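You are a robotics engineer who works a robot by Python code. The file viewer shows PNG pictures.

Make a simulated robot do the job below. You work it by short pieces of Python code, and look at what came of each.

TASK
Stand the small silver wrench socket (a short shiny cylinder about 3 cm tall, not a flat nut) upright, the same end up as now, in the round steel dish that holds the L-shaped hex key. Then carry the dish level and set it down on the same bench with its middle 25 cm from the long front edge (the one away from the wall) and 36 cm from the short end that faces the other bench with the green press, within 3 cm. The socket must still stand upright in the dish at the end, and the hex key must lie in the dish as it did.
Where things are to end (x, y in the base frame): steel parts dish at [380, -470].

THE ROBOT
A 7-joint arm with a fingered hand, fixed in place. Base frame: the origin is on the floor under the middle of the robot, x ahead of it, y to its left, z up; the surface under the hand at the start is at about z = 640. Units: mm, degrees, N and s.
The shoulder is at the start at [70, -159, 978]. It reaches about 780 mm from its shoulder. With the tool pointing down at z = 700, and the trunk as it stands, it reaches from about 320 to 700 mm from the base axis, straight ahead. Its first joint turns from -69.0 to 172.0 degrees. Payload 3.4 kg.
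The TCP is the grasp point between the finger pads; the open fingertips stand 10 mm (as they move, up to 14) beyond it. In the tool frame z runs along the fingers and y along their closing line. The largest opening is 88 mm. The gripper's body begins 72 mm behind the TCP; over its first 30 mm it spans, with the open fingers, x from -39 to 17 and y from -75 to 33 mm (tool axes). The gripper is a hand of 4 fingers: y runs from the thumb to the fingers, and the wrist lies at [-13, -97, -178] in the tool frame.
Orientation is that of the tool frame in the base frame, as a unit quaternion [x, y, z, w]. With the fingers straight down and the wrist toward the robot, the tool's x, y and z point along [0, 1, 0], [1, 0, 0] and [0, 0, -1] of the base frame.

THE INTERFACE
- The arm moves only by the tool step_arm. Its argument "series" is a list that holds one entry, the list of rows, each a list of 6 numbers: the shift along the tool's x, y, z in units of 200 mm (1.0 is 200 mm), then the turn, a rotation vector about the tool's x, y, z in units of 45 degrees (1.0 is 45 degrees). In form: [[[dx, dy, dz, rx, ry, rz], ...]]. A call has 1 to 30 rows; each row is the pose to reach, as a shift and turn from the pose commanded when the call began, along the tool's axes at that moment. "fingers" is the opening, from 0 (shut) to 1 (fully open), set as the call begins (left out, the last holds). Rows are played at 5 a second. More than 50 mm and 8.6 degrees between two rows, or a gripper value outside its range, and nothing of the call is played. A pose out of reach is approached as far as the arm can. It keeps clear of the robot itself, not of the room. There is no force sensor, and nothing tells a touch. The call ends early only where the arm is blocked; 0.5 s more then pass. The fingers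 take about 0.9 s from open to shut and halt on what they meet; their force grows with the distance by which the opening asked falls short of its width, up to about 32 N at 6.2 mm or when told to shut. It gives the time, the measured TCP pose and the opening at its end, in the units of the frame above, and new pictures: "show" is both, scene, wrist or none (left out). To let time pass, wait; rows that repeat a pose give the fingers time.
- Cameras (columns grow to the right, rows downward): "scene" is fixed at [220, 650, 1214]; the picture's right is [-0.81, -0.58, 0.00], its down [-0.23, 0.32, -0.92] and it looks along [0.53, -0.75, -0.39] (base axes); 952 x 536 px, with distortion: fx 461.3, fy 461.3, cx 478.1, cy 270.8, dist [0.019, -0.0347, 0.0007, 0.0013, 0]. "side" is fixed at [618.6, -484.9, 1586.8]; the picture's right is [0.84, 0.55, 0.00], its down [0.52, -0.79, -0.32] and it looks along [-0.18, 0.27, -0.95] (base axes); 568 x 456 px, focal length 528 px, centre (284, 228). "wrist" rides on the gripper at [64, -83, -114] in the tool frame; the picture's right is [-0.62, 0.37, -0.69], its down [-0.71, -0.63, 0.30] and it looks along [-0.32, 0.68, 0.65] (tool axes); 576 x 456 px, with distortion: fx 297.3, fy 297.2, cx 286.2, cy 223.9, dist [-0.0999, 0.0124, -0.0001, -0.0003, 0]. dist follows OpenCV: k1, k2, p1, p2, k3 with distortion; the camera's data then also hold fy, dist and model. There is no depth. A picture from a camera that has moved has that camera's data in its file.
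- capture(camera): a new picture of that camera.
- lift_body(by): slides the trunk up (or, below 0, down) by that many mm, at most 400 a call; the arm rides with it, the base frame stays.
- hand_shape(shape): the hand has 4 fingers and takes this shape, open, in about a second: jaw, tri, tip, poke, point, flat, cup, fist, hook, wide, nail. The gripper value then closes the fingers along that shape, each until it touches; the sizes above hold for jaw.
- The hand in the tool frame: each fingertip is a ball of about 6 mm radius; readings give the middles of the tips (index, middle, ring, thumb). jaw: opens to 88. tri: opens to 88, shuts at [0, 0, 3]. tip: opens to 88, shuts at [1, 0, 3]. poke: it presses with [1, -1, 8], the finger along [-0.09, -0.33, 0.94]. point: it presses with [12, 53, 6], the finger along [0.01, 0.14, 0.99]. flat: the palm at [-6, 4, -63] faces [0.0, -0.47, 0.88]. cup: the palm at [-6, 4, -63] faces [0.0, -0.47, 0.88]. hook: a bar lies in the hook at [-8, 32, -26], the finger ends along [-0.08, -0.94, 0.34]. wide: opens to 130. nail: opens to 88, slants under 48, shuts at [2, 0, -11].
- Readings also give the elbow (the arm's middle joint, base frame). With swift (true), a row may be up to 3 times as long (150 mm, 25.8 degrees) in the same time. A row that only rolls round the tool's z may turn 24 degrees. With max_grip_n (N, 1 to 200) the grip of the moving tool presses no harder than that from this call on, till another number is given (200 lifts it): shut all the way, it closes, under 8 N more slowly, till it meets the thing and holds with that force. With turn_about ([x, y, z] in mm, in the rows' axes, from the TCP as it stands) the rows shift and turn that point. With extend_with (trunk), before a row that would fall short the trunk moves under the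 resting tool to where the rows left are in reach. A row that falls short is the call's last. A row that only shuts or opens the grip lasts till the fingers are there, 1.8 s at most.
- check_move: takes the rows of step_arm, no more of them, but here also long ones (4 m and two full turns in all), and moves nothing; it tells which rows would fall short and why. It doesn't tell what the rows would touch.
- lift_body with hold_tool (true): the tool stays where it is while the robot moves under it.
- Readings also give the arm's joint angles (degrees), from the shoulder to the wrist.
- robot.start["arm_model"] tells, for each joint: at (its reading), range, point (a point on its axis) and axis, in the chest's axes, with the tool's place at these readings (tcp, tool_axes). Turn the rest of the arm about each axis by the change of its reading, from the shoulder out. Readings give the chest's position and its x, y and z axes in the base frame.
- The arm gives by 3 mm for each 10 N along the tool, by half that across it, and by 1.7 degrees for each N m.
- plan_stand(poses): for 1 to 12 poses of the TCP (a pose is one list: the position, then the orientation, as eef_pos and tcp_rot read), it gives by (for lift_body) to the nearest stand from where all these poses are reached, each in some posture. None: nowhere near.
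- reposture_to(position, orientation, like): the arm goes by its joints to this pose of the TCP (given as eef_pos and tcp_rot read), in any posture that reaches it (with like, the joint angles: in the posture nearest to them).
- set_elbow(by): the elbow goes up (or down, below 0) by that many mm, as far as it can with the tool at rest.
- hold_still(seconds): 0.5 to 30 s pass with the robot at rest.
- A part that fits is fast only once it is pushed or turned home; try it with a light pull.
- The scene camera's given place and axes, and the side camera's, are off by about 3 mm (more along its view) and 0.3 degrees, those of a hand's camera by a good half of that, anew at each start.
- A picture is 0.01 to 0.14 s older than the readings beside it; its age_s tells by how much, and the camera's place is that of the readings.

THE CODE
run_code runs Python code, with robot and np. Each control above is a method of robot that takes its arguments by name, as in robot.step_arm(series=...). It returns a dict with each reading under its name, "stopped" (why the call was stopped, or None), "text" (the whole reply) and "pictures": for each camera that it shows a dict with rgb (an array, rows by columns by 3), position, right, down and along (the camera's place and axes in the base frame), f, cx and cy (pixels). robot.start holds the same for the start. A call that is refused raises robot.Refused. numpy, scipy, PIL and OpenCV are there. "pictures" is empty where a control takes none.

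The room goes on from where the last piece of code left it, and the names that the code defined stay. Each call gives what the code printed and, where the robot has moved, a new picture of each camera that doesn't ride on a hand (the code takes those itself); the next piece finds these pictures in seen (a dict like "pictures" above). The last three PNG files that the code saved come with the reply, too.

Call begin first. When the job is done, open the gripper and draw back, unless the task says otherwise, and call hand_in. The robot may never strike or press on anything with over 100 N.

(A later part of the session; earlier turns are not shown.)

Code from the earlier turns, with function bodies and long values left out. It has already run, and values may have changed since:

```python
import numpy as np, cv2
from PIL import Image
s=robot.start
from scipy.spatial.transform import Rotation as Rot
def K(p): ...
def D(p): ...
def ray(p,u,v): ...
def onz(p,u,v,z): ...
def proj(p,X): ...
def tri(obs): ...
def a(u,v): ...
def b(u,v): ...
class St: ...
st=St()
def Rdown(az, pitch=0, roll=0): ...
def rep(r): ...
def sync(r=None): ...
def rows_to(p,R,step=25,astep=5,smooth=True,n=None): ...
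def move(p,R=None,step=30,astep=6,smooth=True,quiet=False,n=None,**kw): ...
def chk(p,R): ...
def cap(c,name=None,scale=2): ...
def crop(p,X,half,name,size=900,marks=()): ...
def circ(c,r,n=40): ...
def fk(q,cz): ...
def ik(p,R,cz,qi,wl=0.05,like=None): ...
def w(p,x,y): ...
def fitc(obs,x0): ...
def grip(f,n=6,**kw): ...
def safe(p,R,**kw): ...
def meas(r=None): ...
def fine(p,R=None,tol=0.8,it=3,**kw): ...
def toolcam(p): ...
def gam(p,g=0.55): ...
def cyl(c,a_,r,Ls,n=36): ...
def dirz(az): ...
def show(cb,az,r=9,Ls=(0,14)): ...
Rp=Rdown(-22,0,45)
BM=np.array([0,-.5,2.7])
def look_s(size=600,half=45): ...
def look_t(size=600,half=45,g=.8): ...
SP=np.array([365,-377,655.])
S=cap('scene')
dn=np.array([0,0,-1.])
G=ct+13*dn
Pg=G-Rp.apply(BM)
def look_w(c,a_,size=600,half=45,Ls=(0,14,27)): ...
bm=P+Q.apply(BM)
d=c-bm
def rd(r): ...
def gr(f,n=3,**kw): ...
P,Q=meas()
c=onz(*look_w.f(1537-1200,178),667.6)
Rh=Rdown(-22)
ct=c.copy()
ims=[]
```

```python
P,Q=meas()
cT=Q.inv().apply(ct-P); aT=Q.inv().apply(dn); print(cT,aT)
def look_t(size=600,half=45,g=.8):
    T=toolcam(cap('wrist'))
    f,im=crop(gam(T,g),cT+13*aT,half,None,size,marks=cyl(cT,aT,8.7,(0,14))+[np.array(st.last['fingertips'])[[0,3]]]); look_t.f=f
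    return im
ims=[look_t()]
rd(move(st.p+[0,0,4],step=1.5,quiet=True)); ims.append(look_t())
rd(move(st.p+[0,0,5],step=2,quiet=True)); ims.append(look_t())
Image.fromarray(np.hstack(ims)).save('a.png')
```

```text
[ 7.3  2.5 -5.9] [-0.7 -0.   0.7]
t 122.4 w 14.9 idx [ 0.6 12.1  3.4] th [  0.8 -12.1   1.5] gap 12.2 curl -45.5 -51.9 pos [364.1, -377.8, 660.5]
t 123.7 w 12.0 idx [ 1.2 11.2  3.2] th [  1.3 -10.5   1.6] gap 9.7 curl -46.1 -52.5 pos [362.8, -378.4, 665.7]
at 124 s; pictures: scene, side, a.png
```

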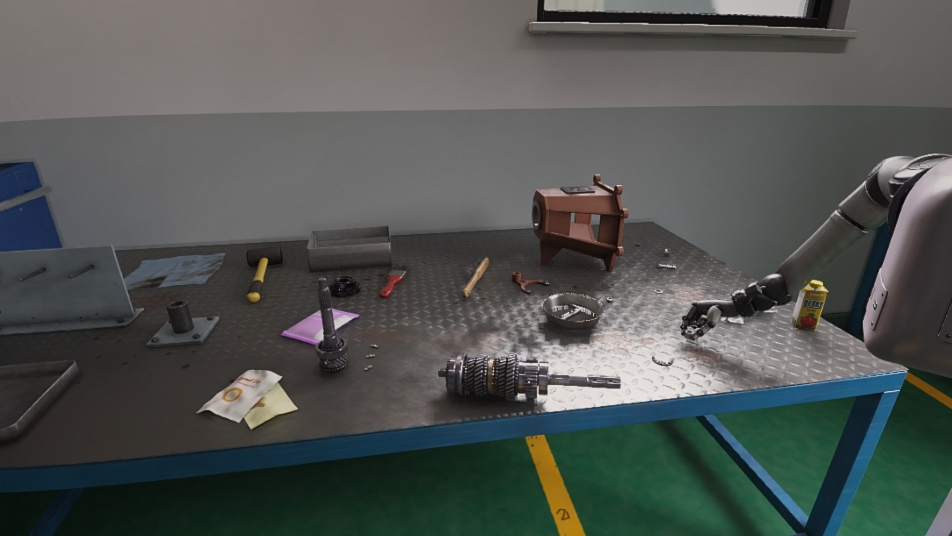

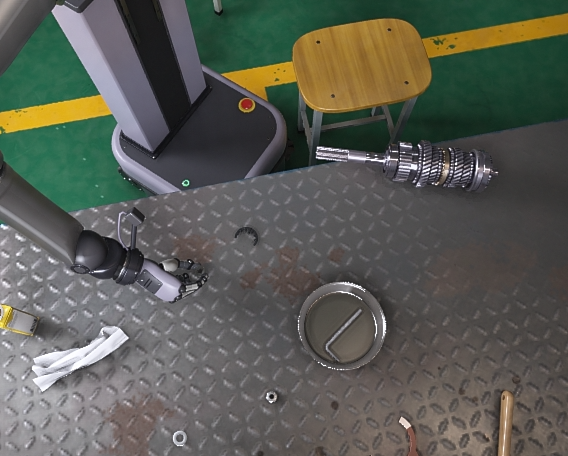

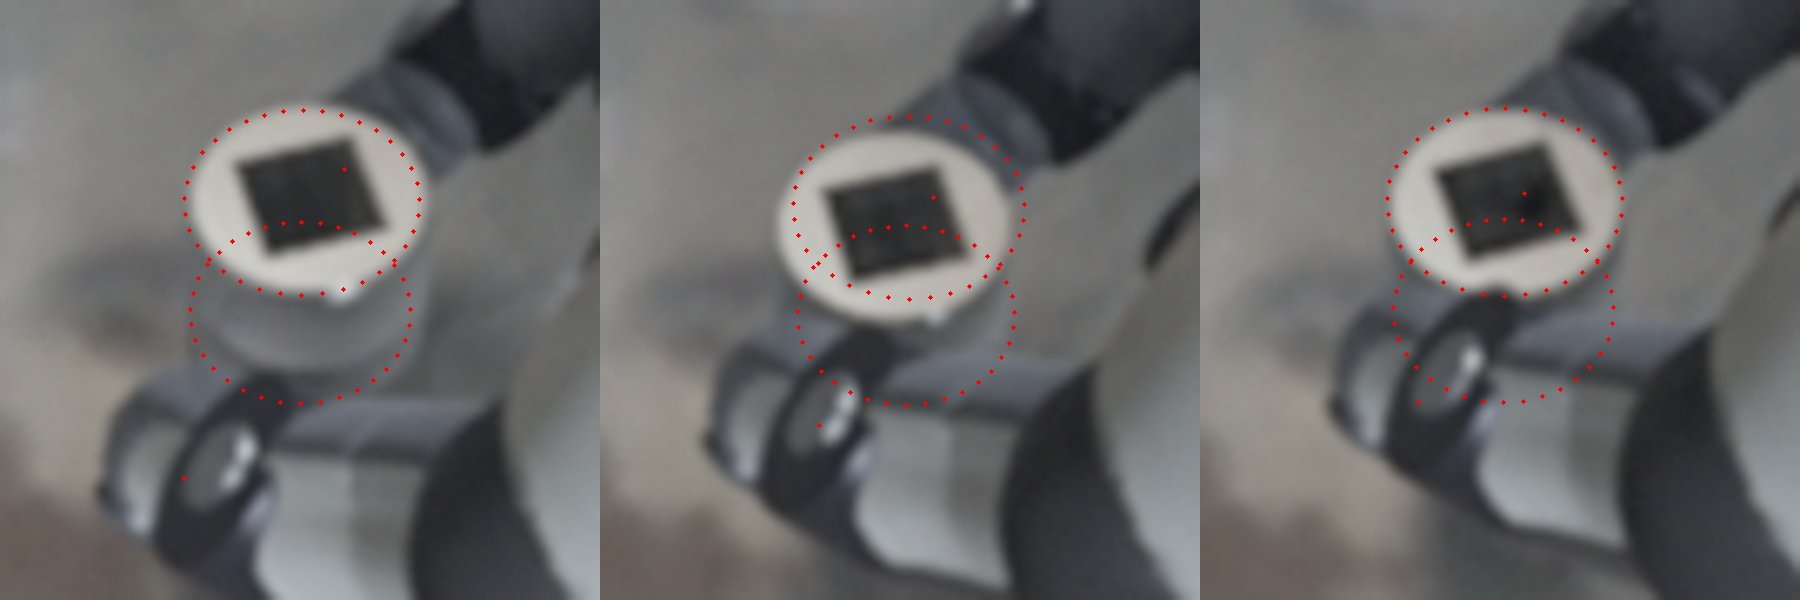

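```python
S2=cap('scene'); D2=cap('side')
ims=[crop(gam(c,.8),SP,15,None,600,marks=cyl([364.1,-375.4,668.4],[0,0,-1],9,(0,14,28)))[1] for c in (S,S2,D2)]
Image.fromarray(np.hstack(ims)).save('a.png')
look_t(900,30); T=toolcam(cap('wrist')); fT,_=crop(T,cT,25,'b.png')
```

```text
at 124 s; pictures: a.png, b.png
```

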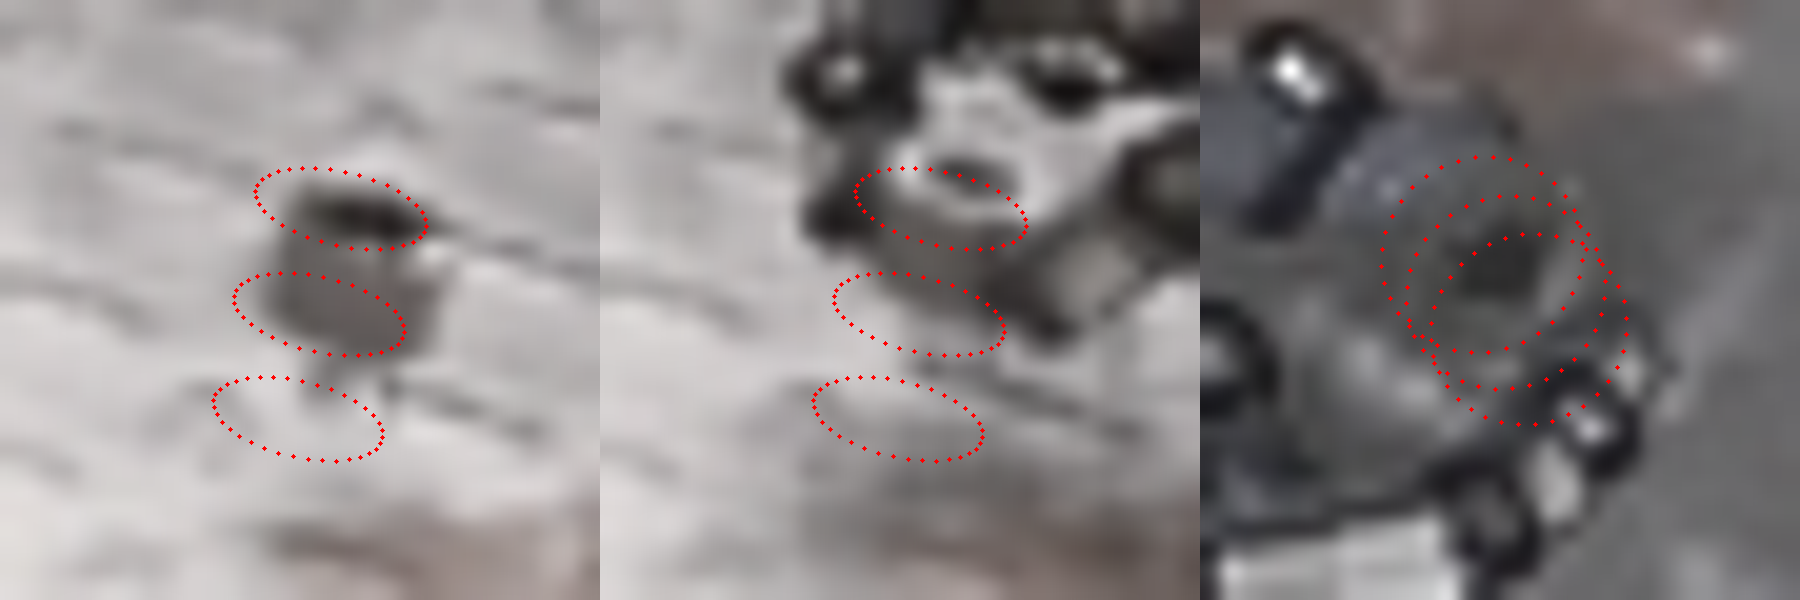

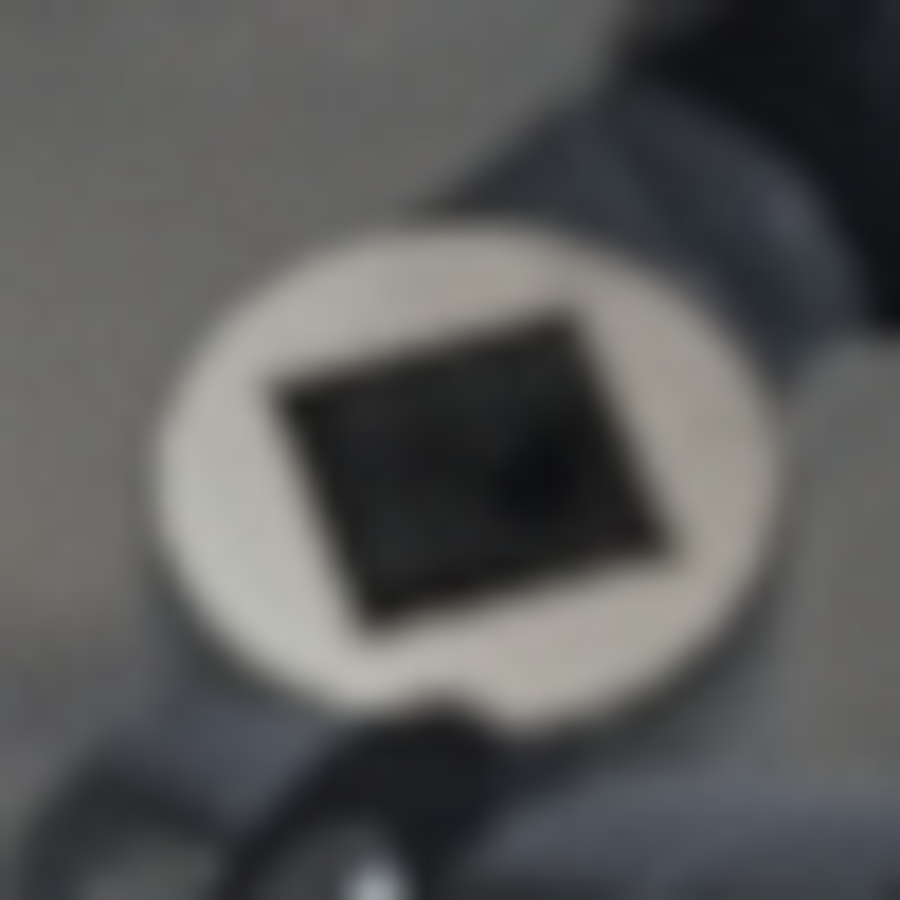

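```python
rd(move(st.p+[0,0,-6],step=2,quiet=True))
gr(0.3,5,max_grip_n=6); gr(.42,3)
ims=[look_w(ct,dn,800,50)]
f_a=look_w.f
Pa,Qa=meas()
rd(move(st.p+[0,0,-7.5],step=3,quiet=True))
ims.append(look_w(ct,dn,800,50))
Image.fromarray(np.hstack(ims)).save('a.png'); print(st.p)
```

```text
t 125.3 w 10.6 idx [ 1.2 11.2  3.2] th [  0.4 -11.3   3.1] gap 10.5 curl -48.1 -54.0 pos [364.8, -378.0, 660.6]
t 127.3 w 27.6 idx [ 0.2 19.9  2.8] th [  0.  -20.    3.2] gap 27.9 curl -39.5 -46.6 pos [362.8, -377.1, 659.3]
t 128.5 w 35.8 idx [-0.4 25.3  2.9] th [  0.6 -25.3   2.6] gap 38.6 curl -40.4 -46.6 pos [362.8, -377.1, 659.3]
t 129.7 w 35.8 idx [-0.4 25.3  2.9] th [  0.6 -25.3   2.6] gap 38.6 curl -40.4 -46.6 pos [363.8, -378.7, 651.7]
[ 364.3 -378.1  652. ]
at 130 s; pictures: scene, side, a.png
```

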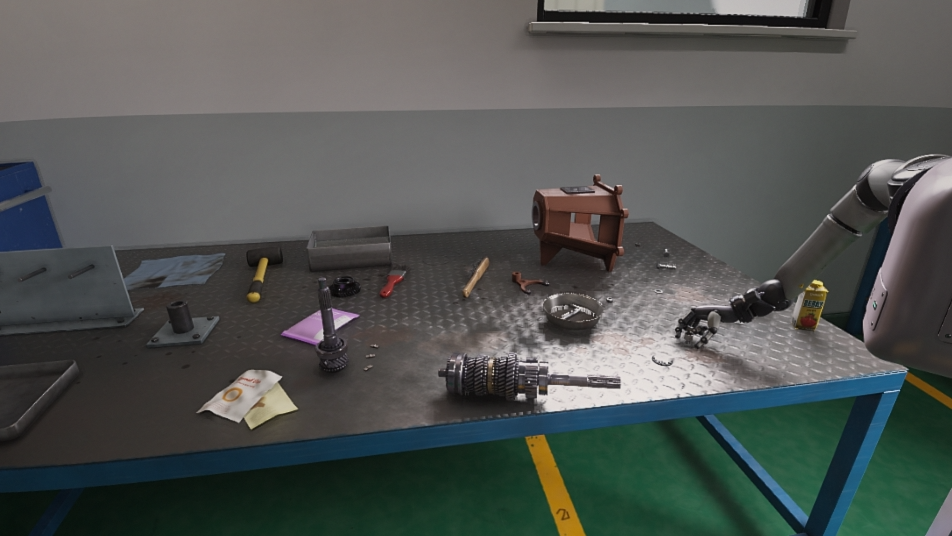

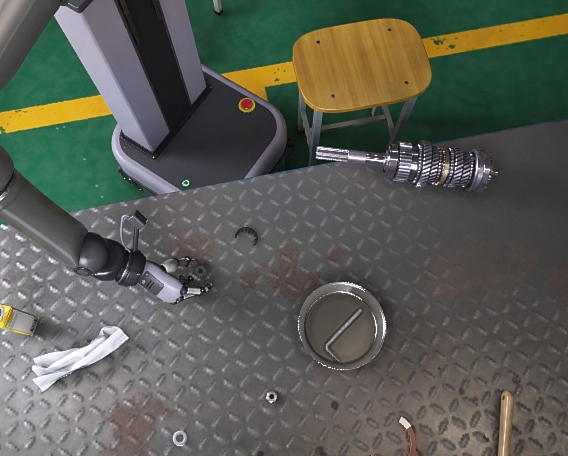

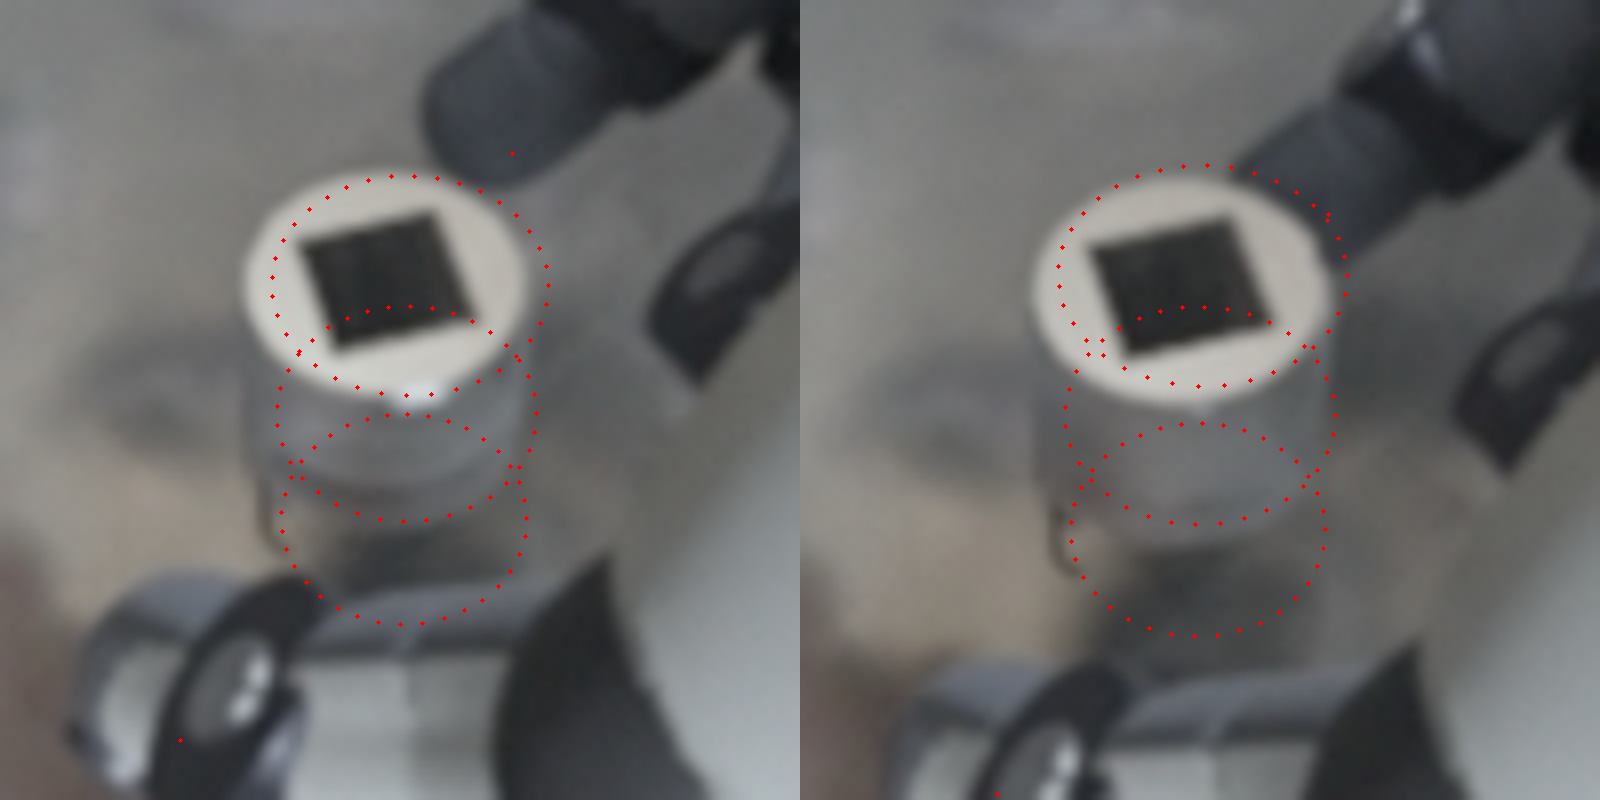

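```python
P,Q=meas()
c=onz(*look_w.f(1183-800,290),667.6); bm=P+Q.apply(BM); d=Rh.inv().apply(c-bm); print(c,bm,d)
d[2]=0; d[1]-=1.0; d[0]-=0.3
move(st.p+Rh.apply(d),Rp,n=3,quiet=True); ct=c.copy()
gr(0.3,3,max_grip_n=3)
ims=[look_w(ct,dn)]
for F in (3,5):
    gr(0,5,max_grip_n=F); rd(robot.hold_still(seconds=1.5)); ims.append(look_w(ct,dn))
Image.fromarray(np.hstack(ims)).save('a.png')
```

```text
[ 365.3 -376.9  667.6] [ 364.1 -376.7  649.8] [  0.3   1.2 -17.8]
t 131.6 w 27.4 idx [ 0.2 19.5  2.5] th [ -0.3 -19.9   1.8] gap 27.4 curl -39.5 -46.6 pos [363.8, -378.4, 651.7]
t 133.2 w 21.2 idx [ 0.3 16.5  3.2] th [  0.1 -15.7   2.1] gap 20.2 curl -44.1 -51.3 pos [363.8, -378.4, 651.7]
t 134.7 w 21.2 idx [ 0.3 16.5  3.2] th [  0.1 -15.7   2.1] gap 20.2 curl -44.1 -51.3 pos [363.8, -378.4, 651.7]
t 135.8 w 19.8 idx [ 0.3 16.5  3.2] th [ -1.  -16.6   1.8] gap 21.1 curl -48.2 -55.0 pos [363.8, -378.4, 651.8]
t 137.3 w 19.7 idx [ 0.3 16.5  3.2] th [ -1.  -16.6   1.8] gap 21.1 curl -48.2 -55.0 pos [363.8, -378.4, 651.8]
at 137 s; pictures: scene, side, a.png
```

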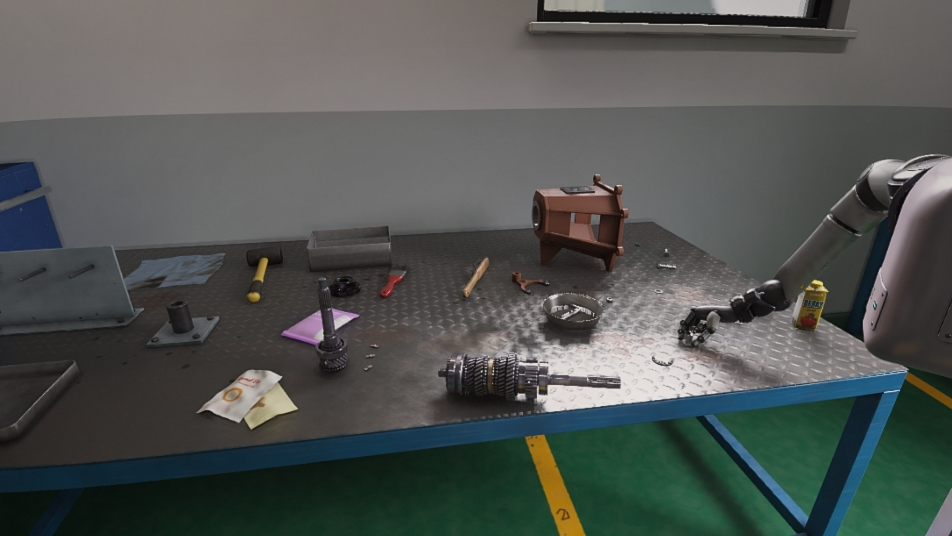

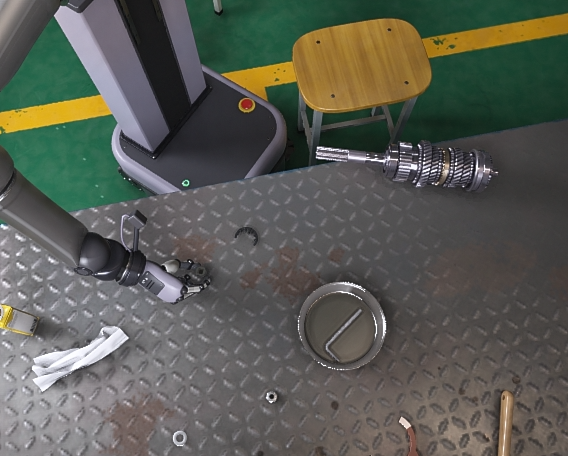

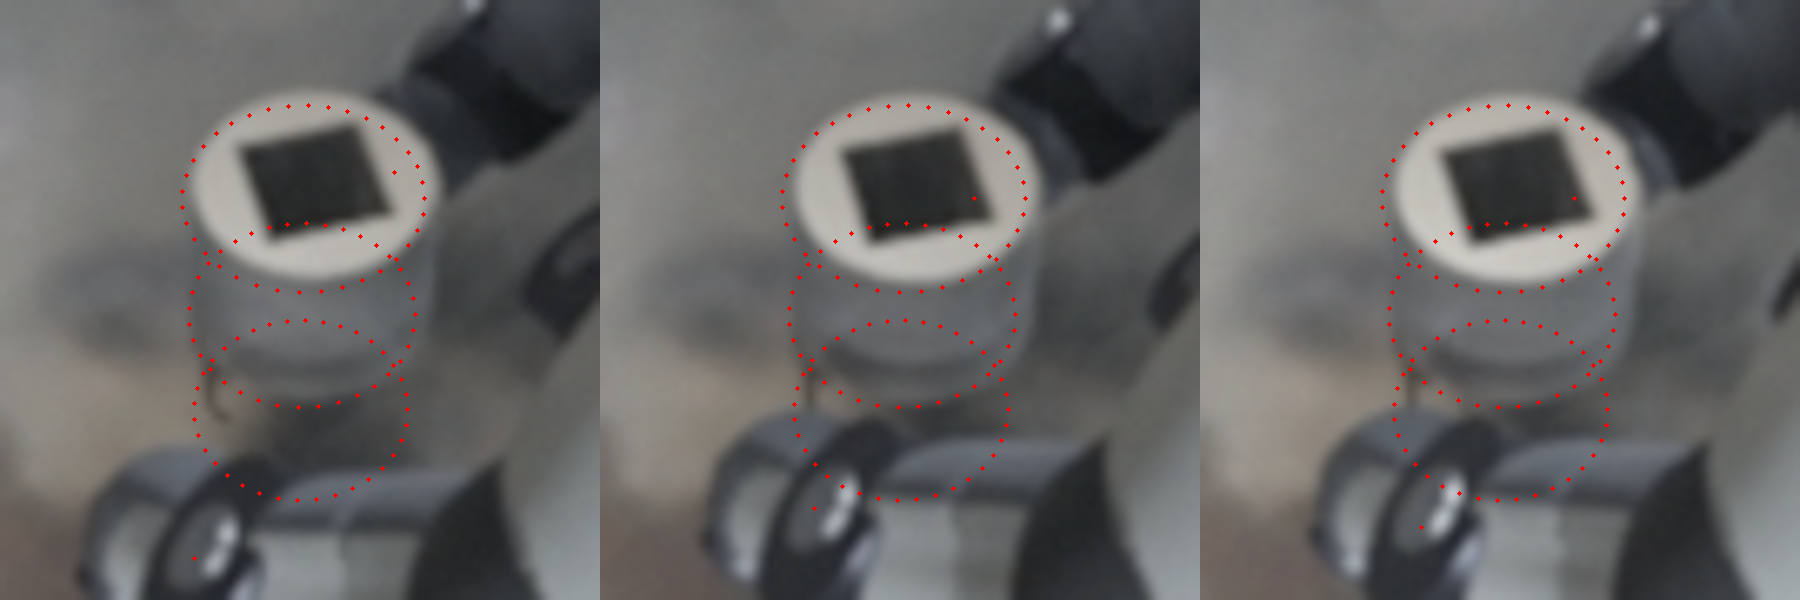

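```python
P,Q=meas()
ct=onz(*look_w.f(1517-1200,186),667.6)
cT=Q.inv().apply(ct-P); aT=Q.inv().apply(dn); print(cT,aT)
ims=[]
rd(move(st.p+[0,0,4],step=1.5,quiet=True)); ims.append(look_t())
rd(move(st.p+[0,0,8],step=3,quiet=True)); ims.append(look_t())
rd(robot.hold_still(seconds=3)); ims.append(look_t())
Image.fromarray(np.hstack(ims)).save('a.png')
```

```text
[ 12.2   2.  -10.1] [-0.7 -0.   0.7]
t 138.7 w 19.4 idx [ 0.3 16.5  3.2] th [  0.8 -16.1   3.6] gap 20.6 curl -48.2 -55.0 pos [365.1, -377.5, 655.4]
t 139.8 w 19.6 idx [ 0.3 16.5  3.2] th [  0.  -15.3   2. ] gap 19.8 curl -48.2 -55.0 pos [365.1, -378.7, 663.1]
t 142.8 w 20.7 idx [ 0.3 16.5  3.2] th [  0.  -15.3   2. ] gap 19.8 curl -48.2 -55.0 pos [365.2, -378.9, 663.1]
at 143 s; pictures: scene, side, a.png
```

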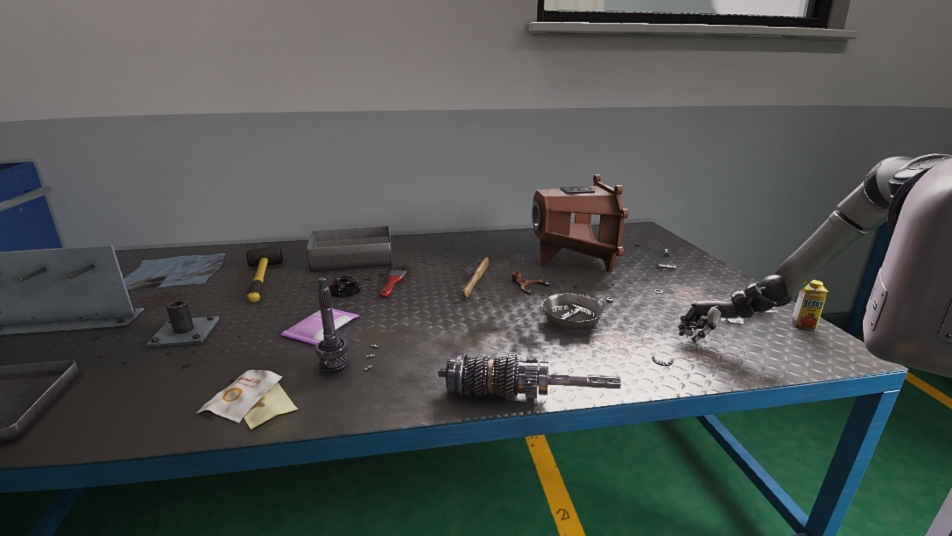

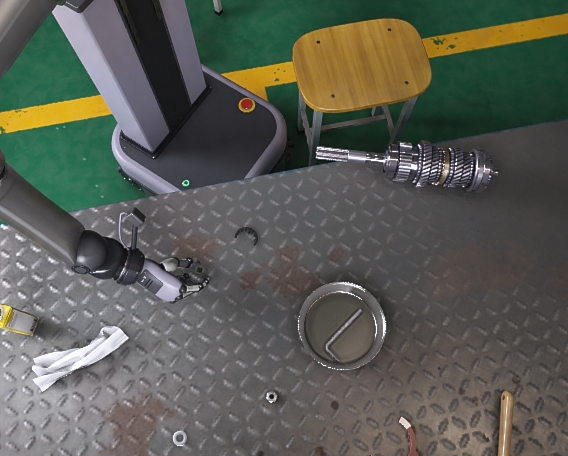

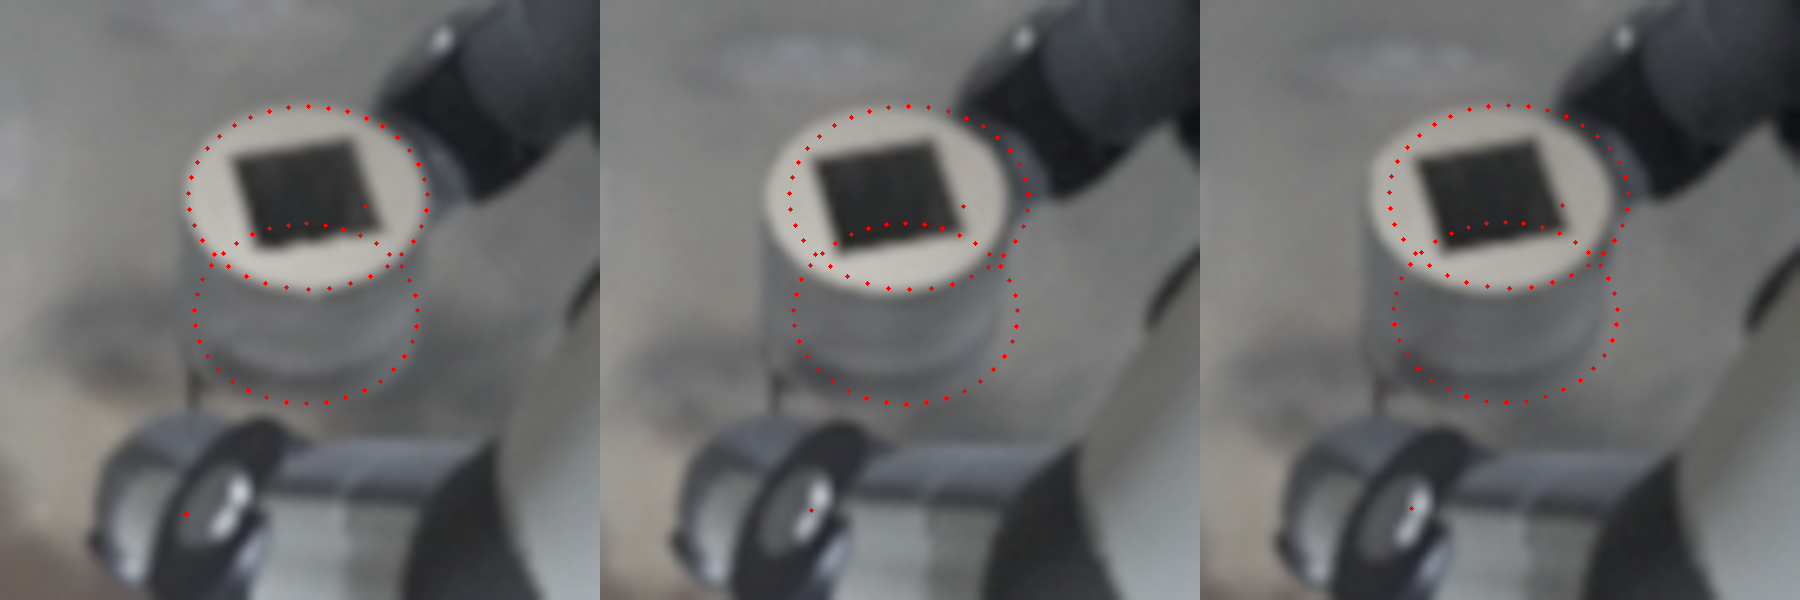

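```python
P0=np.array(s['eef_pos']); Q0=Rot.from_quat(s['tcp_rot']); w0=w if isinstance(w,dict) else None
TC=dict(position=np.array([64.,-83.,-114.]),f=297.3,fy=297.2,cx=286.2,cy=223.9,dist=np.array([-0.0999,0.0124,-0.0001,-0.0003,0]))
for k,v in (('right',[0.3695,-0.6207,0.6915]),('down',[-0.6306,-0.7141,-0.304]),('along',[0.6826,-0.3238,-0.6552])): TC[k]=Q0.inv().apply(v)
print(Q0.inv().apply(np.array([463.6,107.1,1065.2])-P0),TC)
def toolcam(p): return dict(TC,rgb=p['rgb'])
ims=[look_t()]
safe([400,-400,695],Rdown(-22,0,45),step=15)
safe([400,-400,695],Rdown(-22,0,0),astep=5); ims.append(look_t())
safe([400,-400,695],Rdown(-22,0,-45),astep=5); ims.append(look_t())
Image.fromarray(np.hstack(ims)).save('a.png')
```

```text
[  65.   -84.2 -113.4] {'position': array([  64.,  -83., -114.]), 'f': 297.3, 'fy': 297.2, 'cx': 286.2, 'cy': 223.9, 'dist': array([-0.1,  0. , -0. , -0. ,  0. ]), 'right': array([-0.6,  0.4, -0.7]), 'down': array([-0.7, -0.6,  0.3]), 'along': array([-0.3,  0.7,  0.7])}
t 144.3 pos [399.1, -399.2, 694.5] rot [0.766, 0.516, 0.317, -0.214] w 20.6 stop None 
  J [74.5, 90.1, 52.0, 86.3, 38.1, -27.0, -83.7] elb [85.6, -437.0, 1047.9] chest 1067.6 
  tips [[0.3, 16.5, 3.2], [-7.8, -1.8, -48.2], [-21.1, -4.2, -55.0], [0.0, -15.3, 2.0]]
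t 147.9 pos [398.6, -399.7, 693.8] rot [0.83, 0.558, -0.002, -0.003] w 19.7 stop None 
  J [15.2, 92.3, 124.4, 110.4, 26.9, 34.6, -96.8] elb [90.3, -439.2, 1063.1] chest 1067.6 
  tips [[1.2, 14.6, 2.4], [-7.8, -1.8, -48.2], [-21.1, -4.2, -55.0], [0.3, -16.1, 2.6]]
t 151.3 pos [399.0, -399.7, 693.6] rot [0.767, 0.516, -0.316, 0.214] w 18.4 stop None 
  J [26.4, 67.8, 118.0, 108.0, 5.7, 89.6, -120.8] elb [137.3, -407.4, 958.8] chest 1067.6 
  tips [[-0.7, 15.8, 3.0], [-7.8, -1.8, -48.2], [-21.1, -4.2, -55.0], [-0.2, -14.9, 2.3]]
at 151 s; pictures: scene, side, a.png
```

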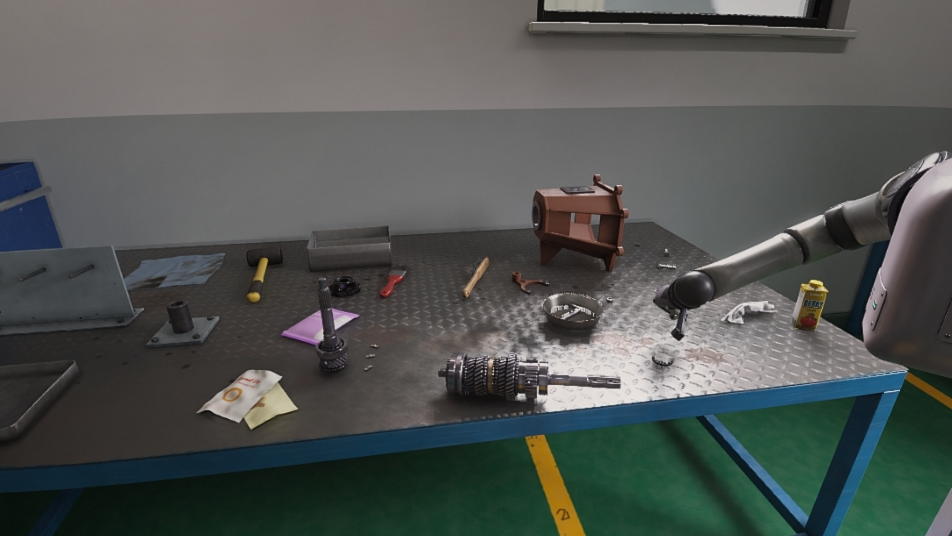

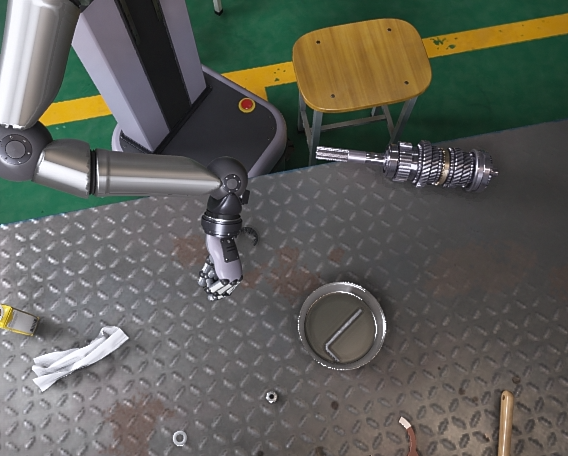

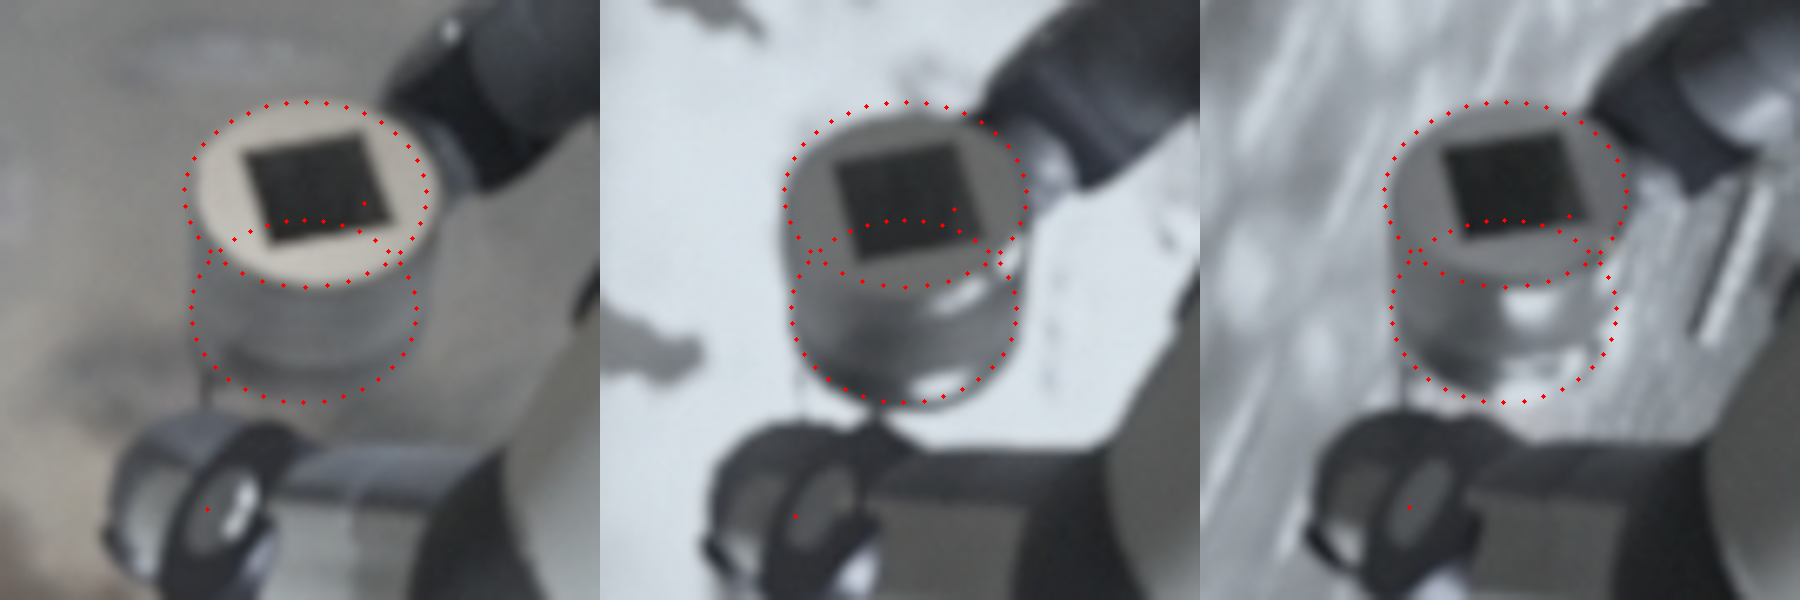

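```python
rd(move([400,-400,662],step=10,quiet=True)); ims=[look_t()]
rd(move([400,-400,654],step=2.5,quiet=True)); ims.append(look_t())
Image.fromarray(np.hstack(ims)).save('a.png')
W=cap('wrist','b.png')
```

```text
t 152.8 w 19.0 idx [ 0.3 15.4  2.7] th [ -0.5 -16.    2.9] gap 19.4 curl -48.2 -55.0 pos [398.7, -401.7, 662.4]
t 154.4 w 19.4 idx [ 0.  15.6  3.3] th [ -0.5 -16.    2.9] gap 19.6 curl -48.2 -55.0 pos [399.9, -399.2, 654.1]
at 154 s; pictures: scene, side, a.png, b.png
```

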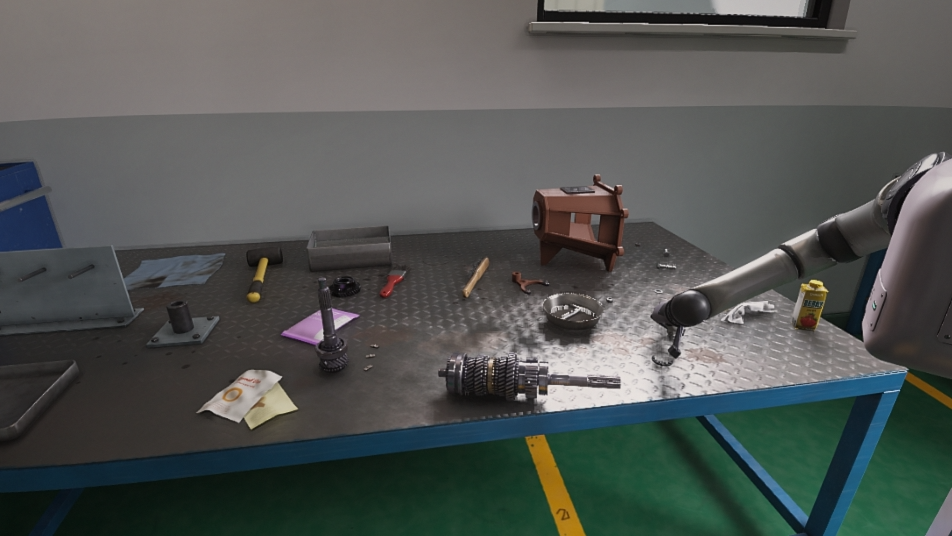

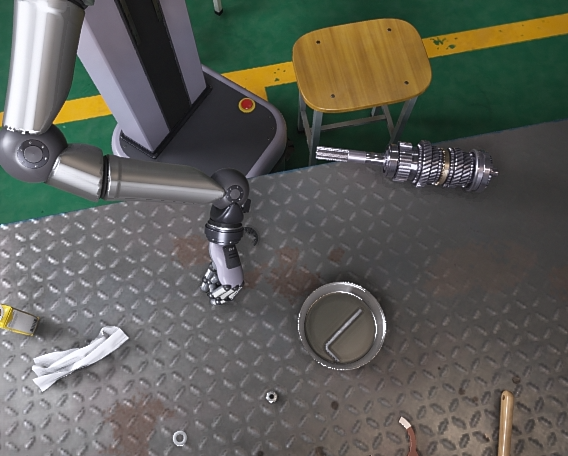

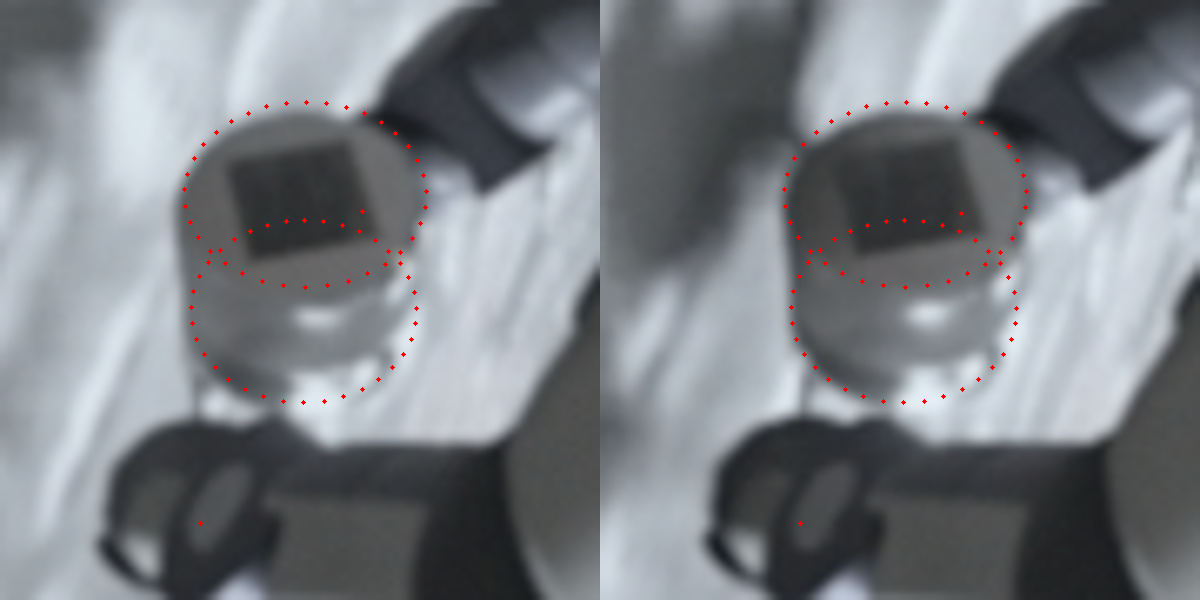

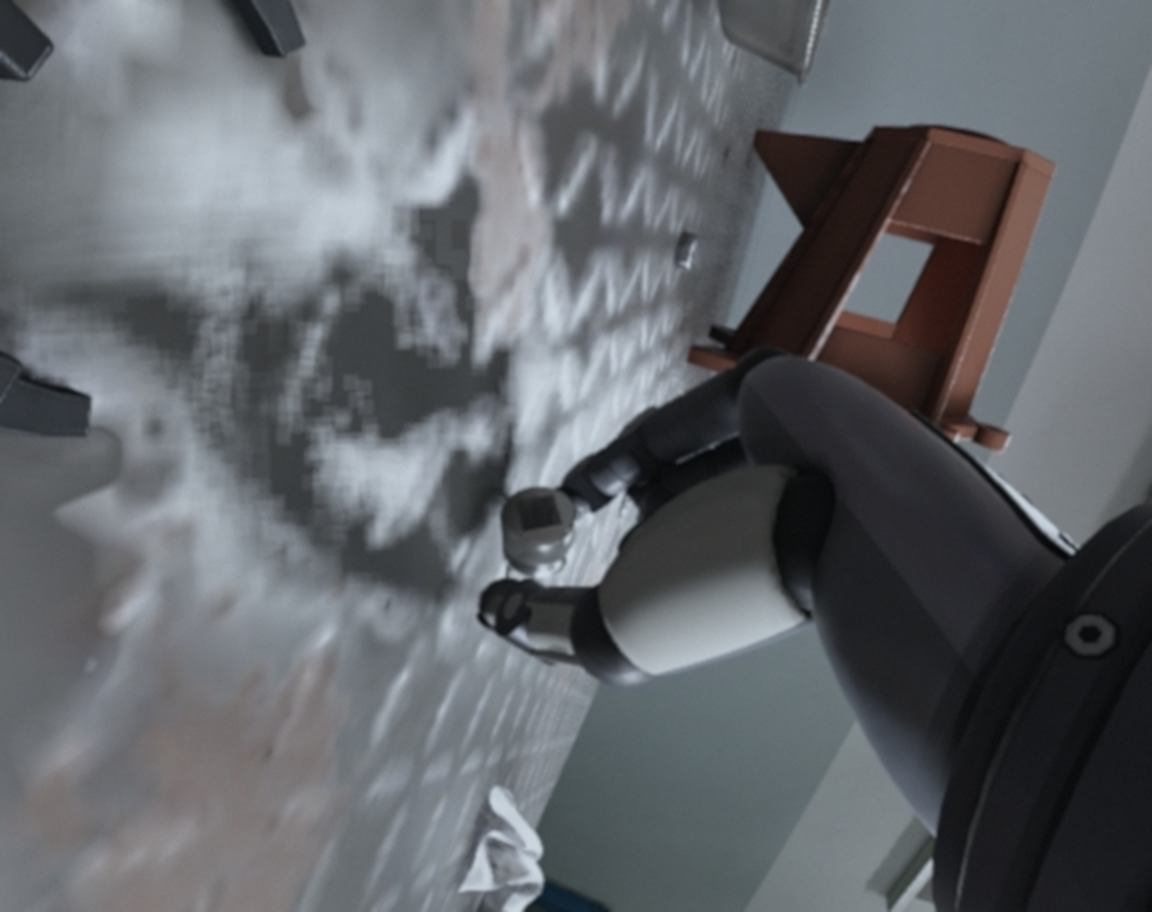

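```python
rd(move([400,-400,652.5],n=3,quiet=True)); ims=[look_t()]
gr(0,3,max_grip_n=2); gr(.29,4); ims.append(look_t())
gr(.42,4); rd(robot.hold_still(seconds=1)); ims.append(look_t())
Image.fromarray(np.hstack(ims)).save('a.png')
```

```text
t 155.3 w 19.6 idx [ 0.  15.6  3.3] th [ -0.7 -16.1   3.2] gap 19.7 curl -48.2 -55.0 pos [401.9, -400.2, 652.5]
t 156.5 w 19.3 idx [-0.5 17.2  3.9] th [ -1.1 -16.3   1.5] gap 21.5 curl -43.2 -51.3 pos [402.2, -400.3, 652.5]
t 157.9 w 23.4 idx [ 0.7 19.6  3.5] th [  0.2 -19.    3. ] gap 26.6 curl -41.2 -47.3 pos [402.2, -400.5, 652.1]
t 159.3 w 34.1 idx [-0.4 24.4  3.8] th [  0.5 -25.1   1.8] gap 37.5 curl -39.6 -47.3 pos [402.2, -400.5, 652.1]
t 160.3 w 34.1 idx [-0.4 24.4  3.8] th [  0.5 -25.1   1.8] gap 37.5 curl -39.6 -47.3 pos [402.2, -400.5, 652.1]
at 160 s; pictures: scene, side, a.png
```

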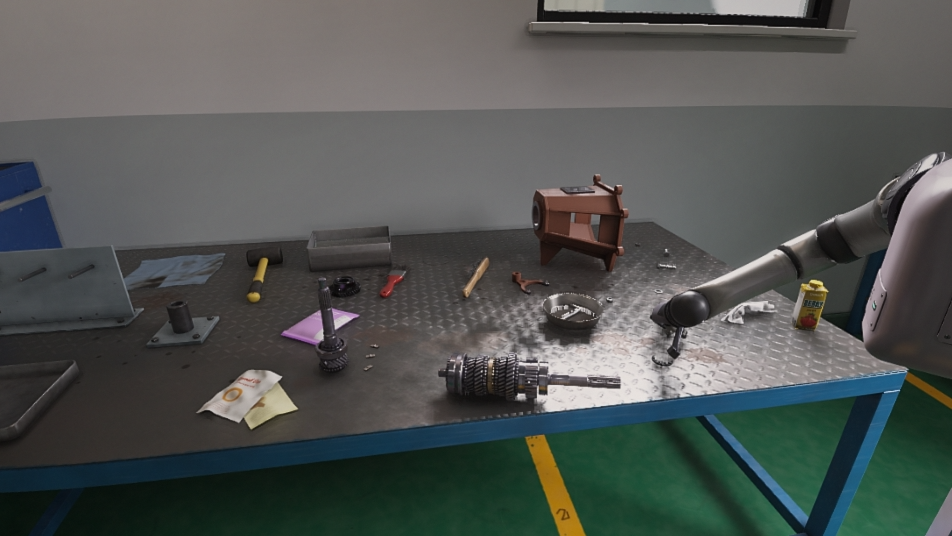

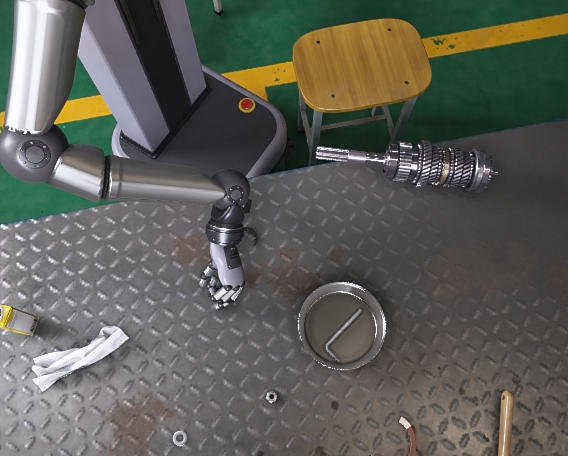

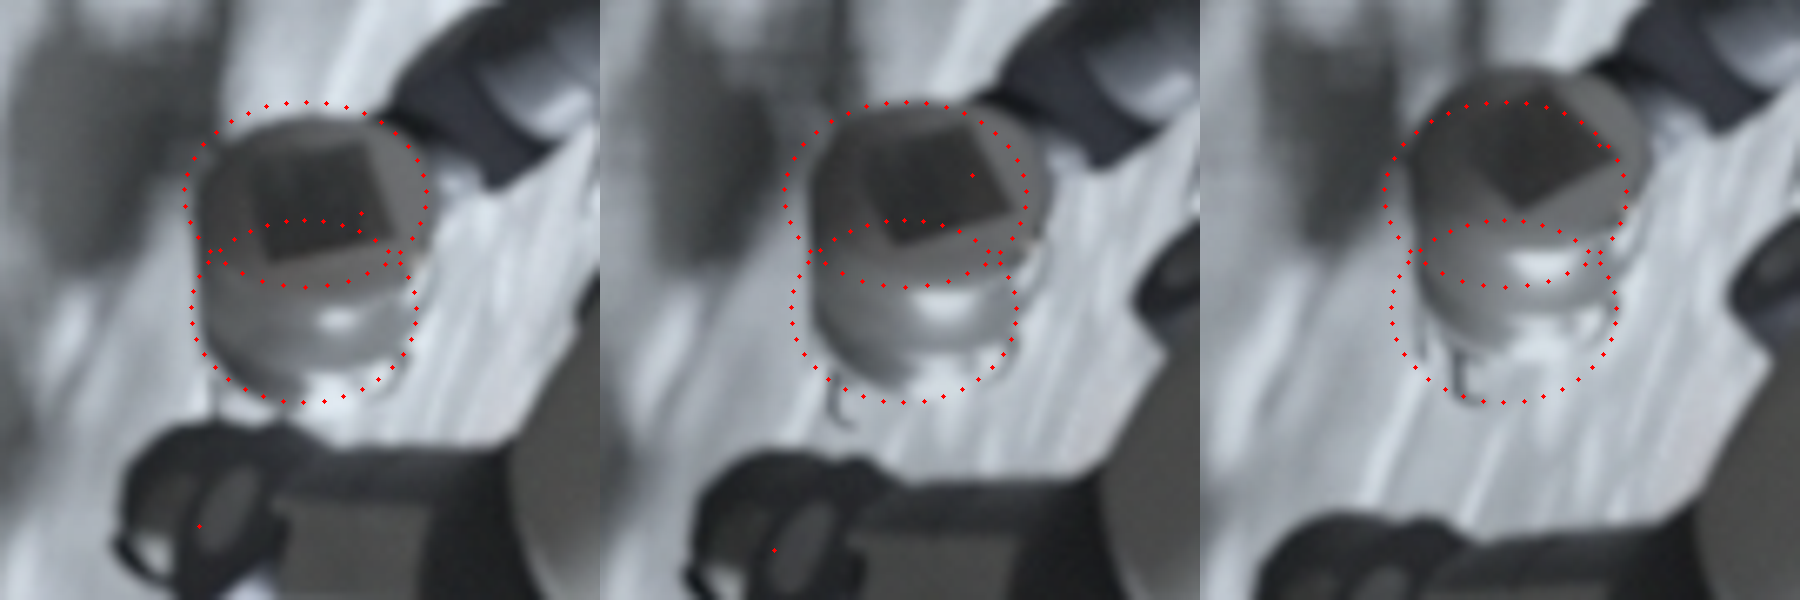

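```python
gr(.55,4); rd(robot.hold_still(seconds=2)); ims=[look_t()]
rd(robot.hold_still(seconds=2)); ims.append(look_t())
Image.fromarray(np.hstack(ims)).save('a.png')
move([402,-400,700],step=12)
safe([402,-400,700],Rdown(-22,0,0)); W_a=cap('wrist')
safe([402,-425,695],Rdown(-22,0,45)); W_b=cap('wrist')
SP=np.array([408,-393,651.])
fa,i1=crop(gam(W_a,.8),SP,40,None,800); fb,i2=crop(gam(W_b,.8),SP,40,None,800)
Image.fromarray(np.hstack([i1,i2])).save('b.png')
```

```text
t 161.7 w 47.7 idx [ 0.  28.9  3.4] th [ -0.2 -30.2   3.7] gap 47.1 curl -39.6 -47.3 pos [402.2, -400.5, 652.1]
t 163.7 w 47.7 idx [ 0.  28.9  3.4] th [ -0.2 -30.2   3.7] gap 47.1 curl -39.6 -47.3 pos [402.2, -400.5, 652.1]
t 165.7 w 47.7 idx [ 0.  28.9  3.4] th [ -0.2 -30.2   3.7] gap 47.1 curl -39.6 -47.3 pos [402.2, -400.5, 652.1]
t 167.5 pos [401.2, -400.0, 699.0] rot [0.766, 0.517, -0.316, 0.214] w 47.7 stop None 
  J [27.7, 68.2, 117.3, 108.5, 6.5, 89.9, -121.2] elb [141.3, -409.4, 959.9] chest 1068.0 
  tips [[0.0, 28.9, 3.4], [-7.0, -3.6, -39.6], [-21.1, -5.9, -47.3], [-0.2, -30.2, 3.7]]
t 170.5 pos [401.6, -398.3, 698.4] rot [0.829, 0.559, -0.002, 0.001] w 47.7 stop None 
  J [23.9, 92.5, 116.7, 111.0, 27.6, 35.4, -97.8] elb [88.0, -442.5, 1061.0] chest 1068.1 
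  tips [[0.0, 28.9, 3.4], [-7.0, -3.6, -39.6], [-21.1, -5.9, -47.3], [-0.2, -30.2, 3.7]]
t 173.2 pos [400.8, -425.1, 694.7] rot [0.766, 0.517, 0.316, -0.215] w 47.7 stop None 
  J [11.2, 88.8, 116.3, 79.9, 30.7, -30.7, -76.1] elb [91.7, -438.5, 1041.1] chest 1066.7 
  tips [[0.0, 28.9, 3.4], [-7.0, -3.6, -39.6], [-21.1, -5.9, -47.3], [-0.2, -30.2, 3.7]]
at 173 s; pictures: scene, side, a.png, b.png
```

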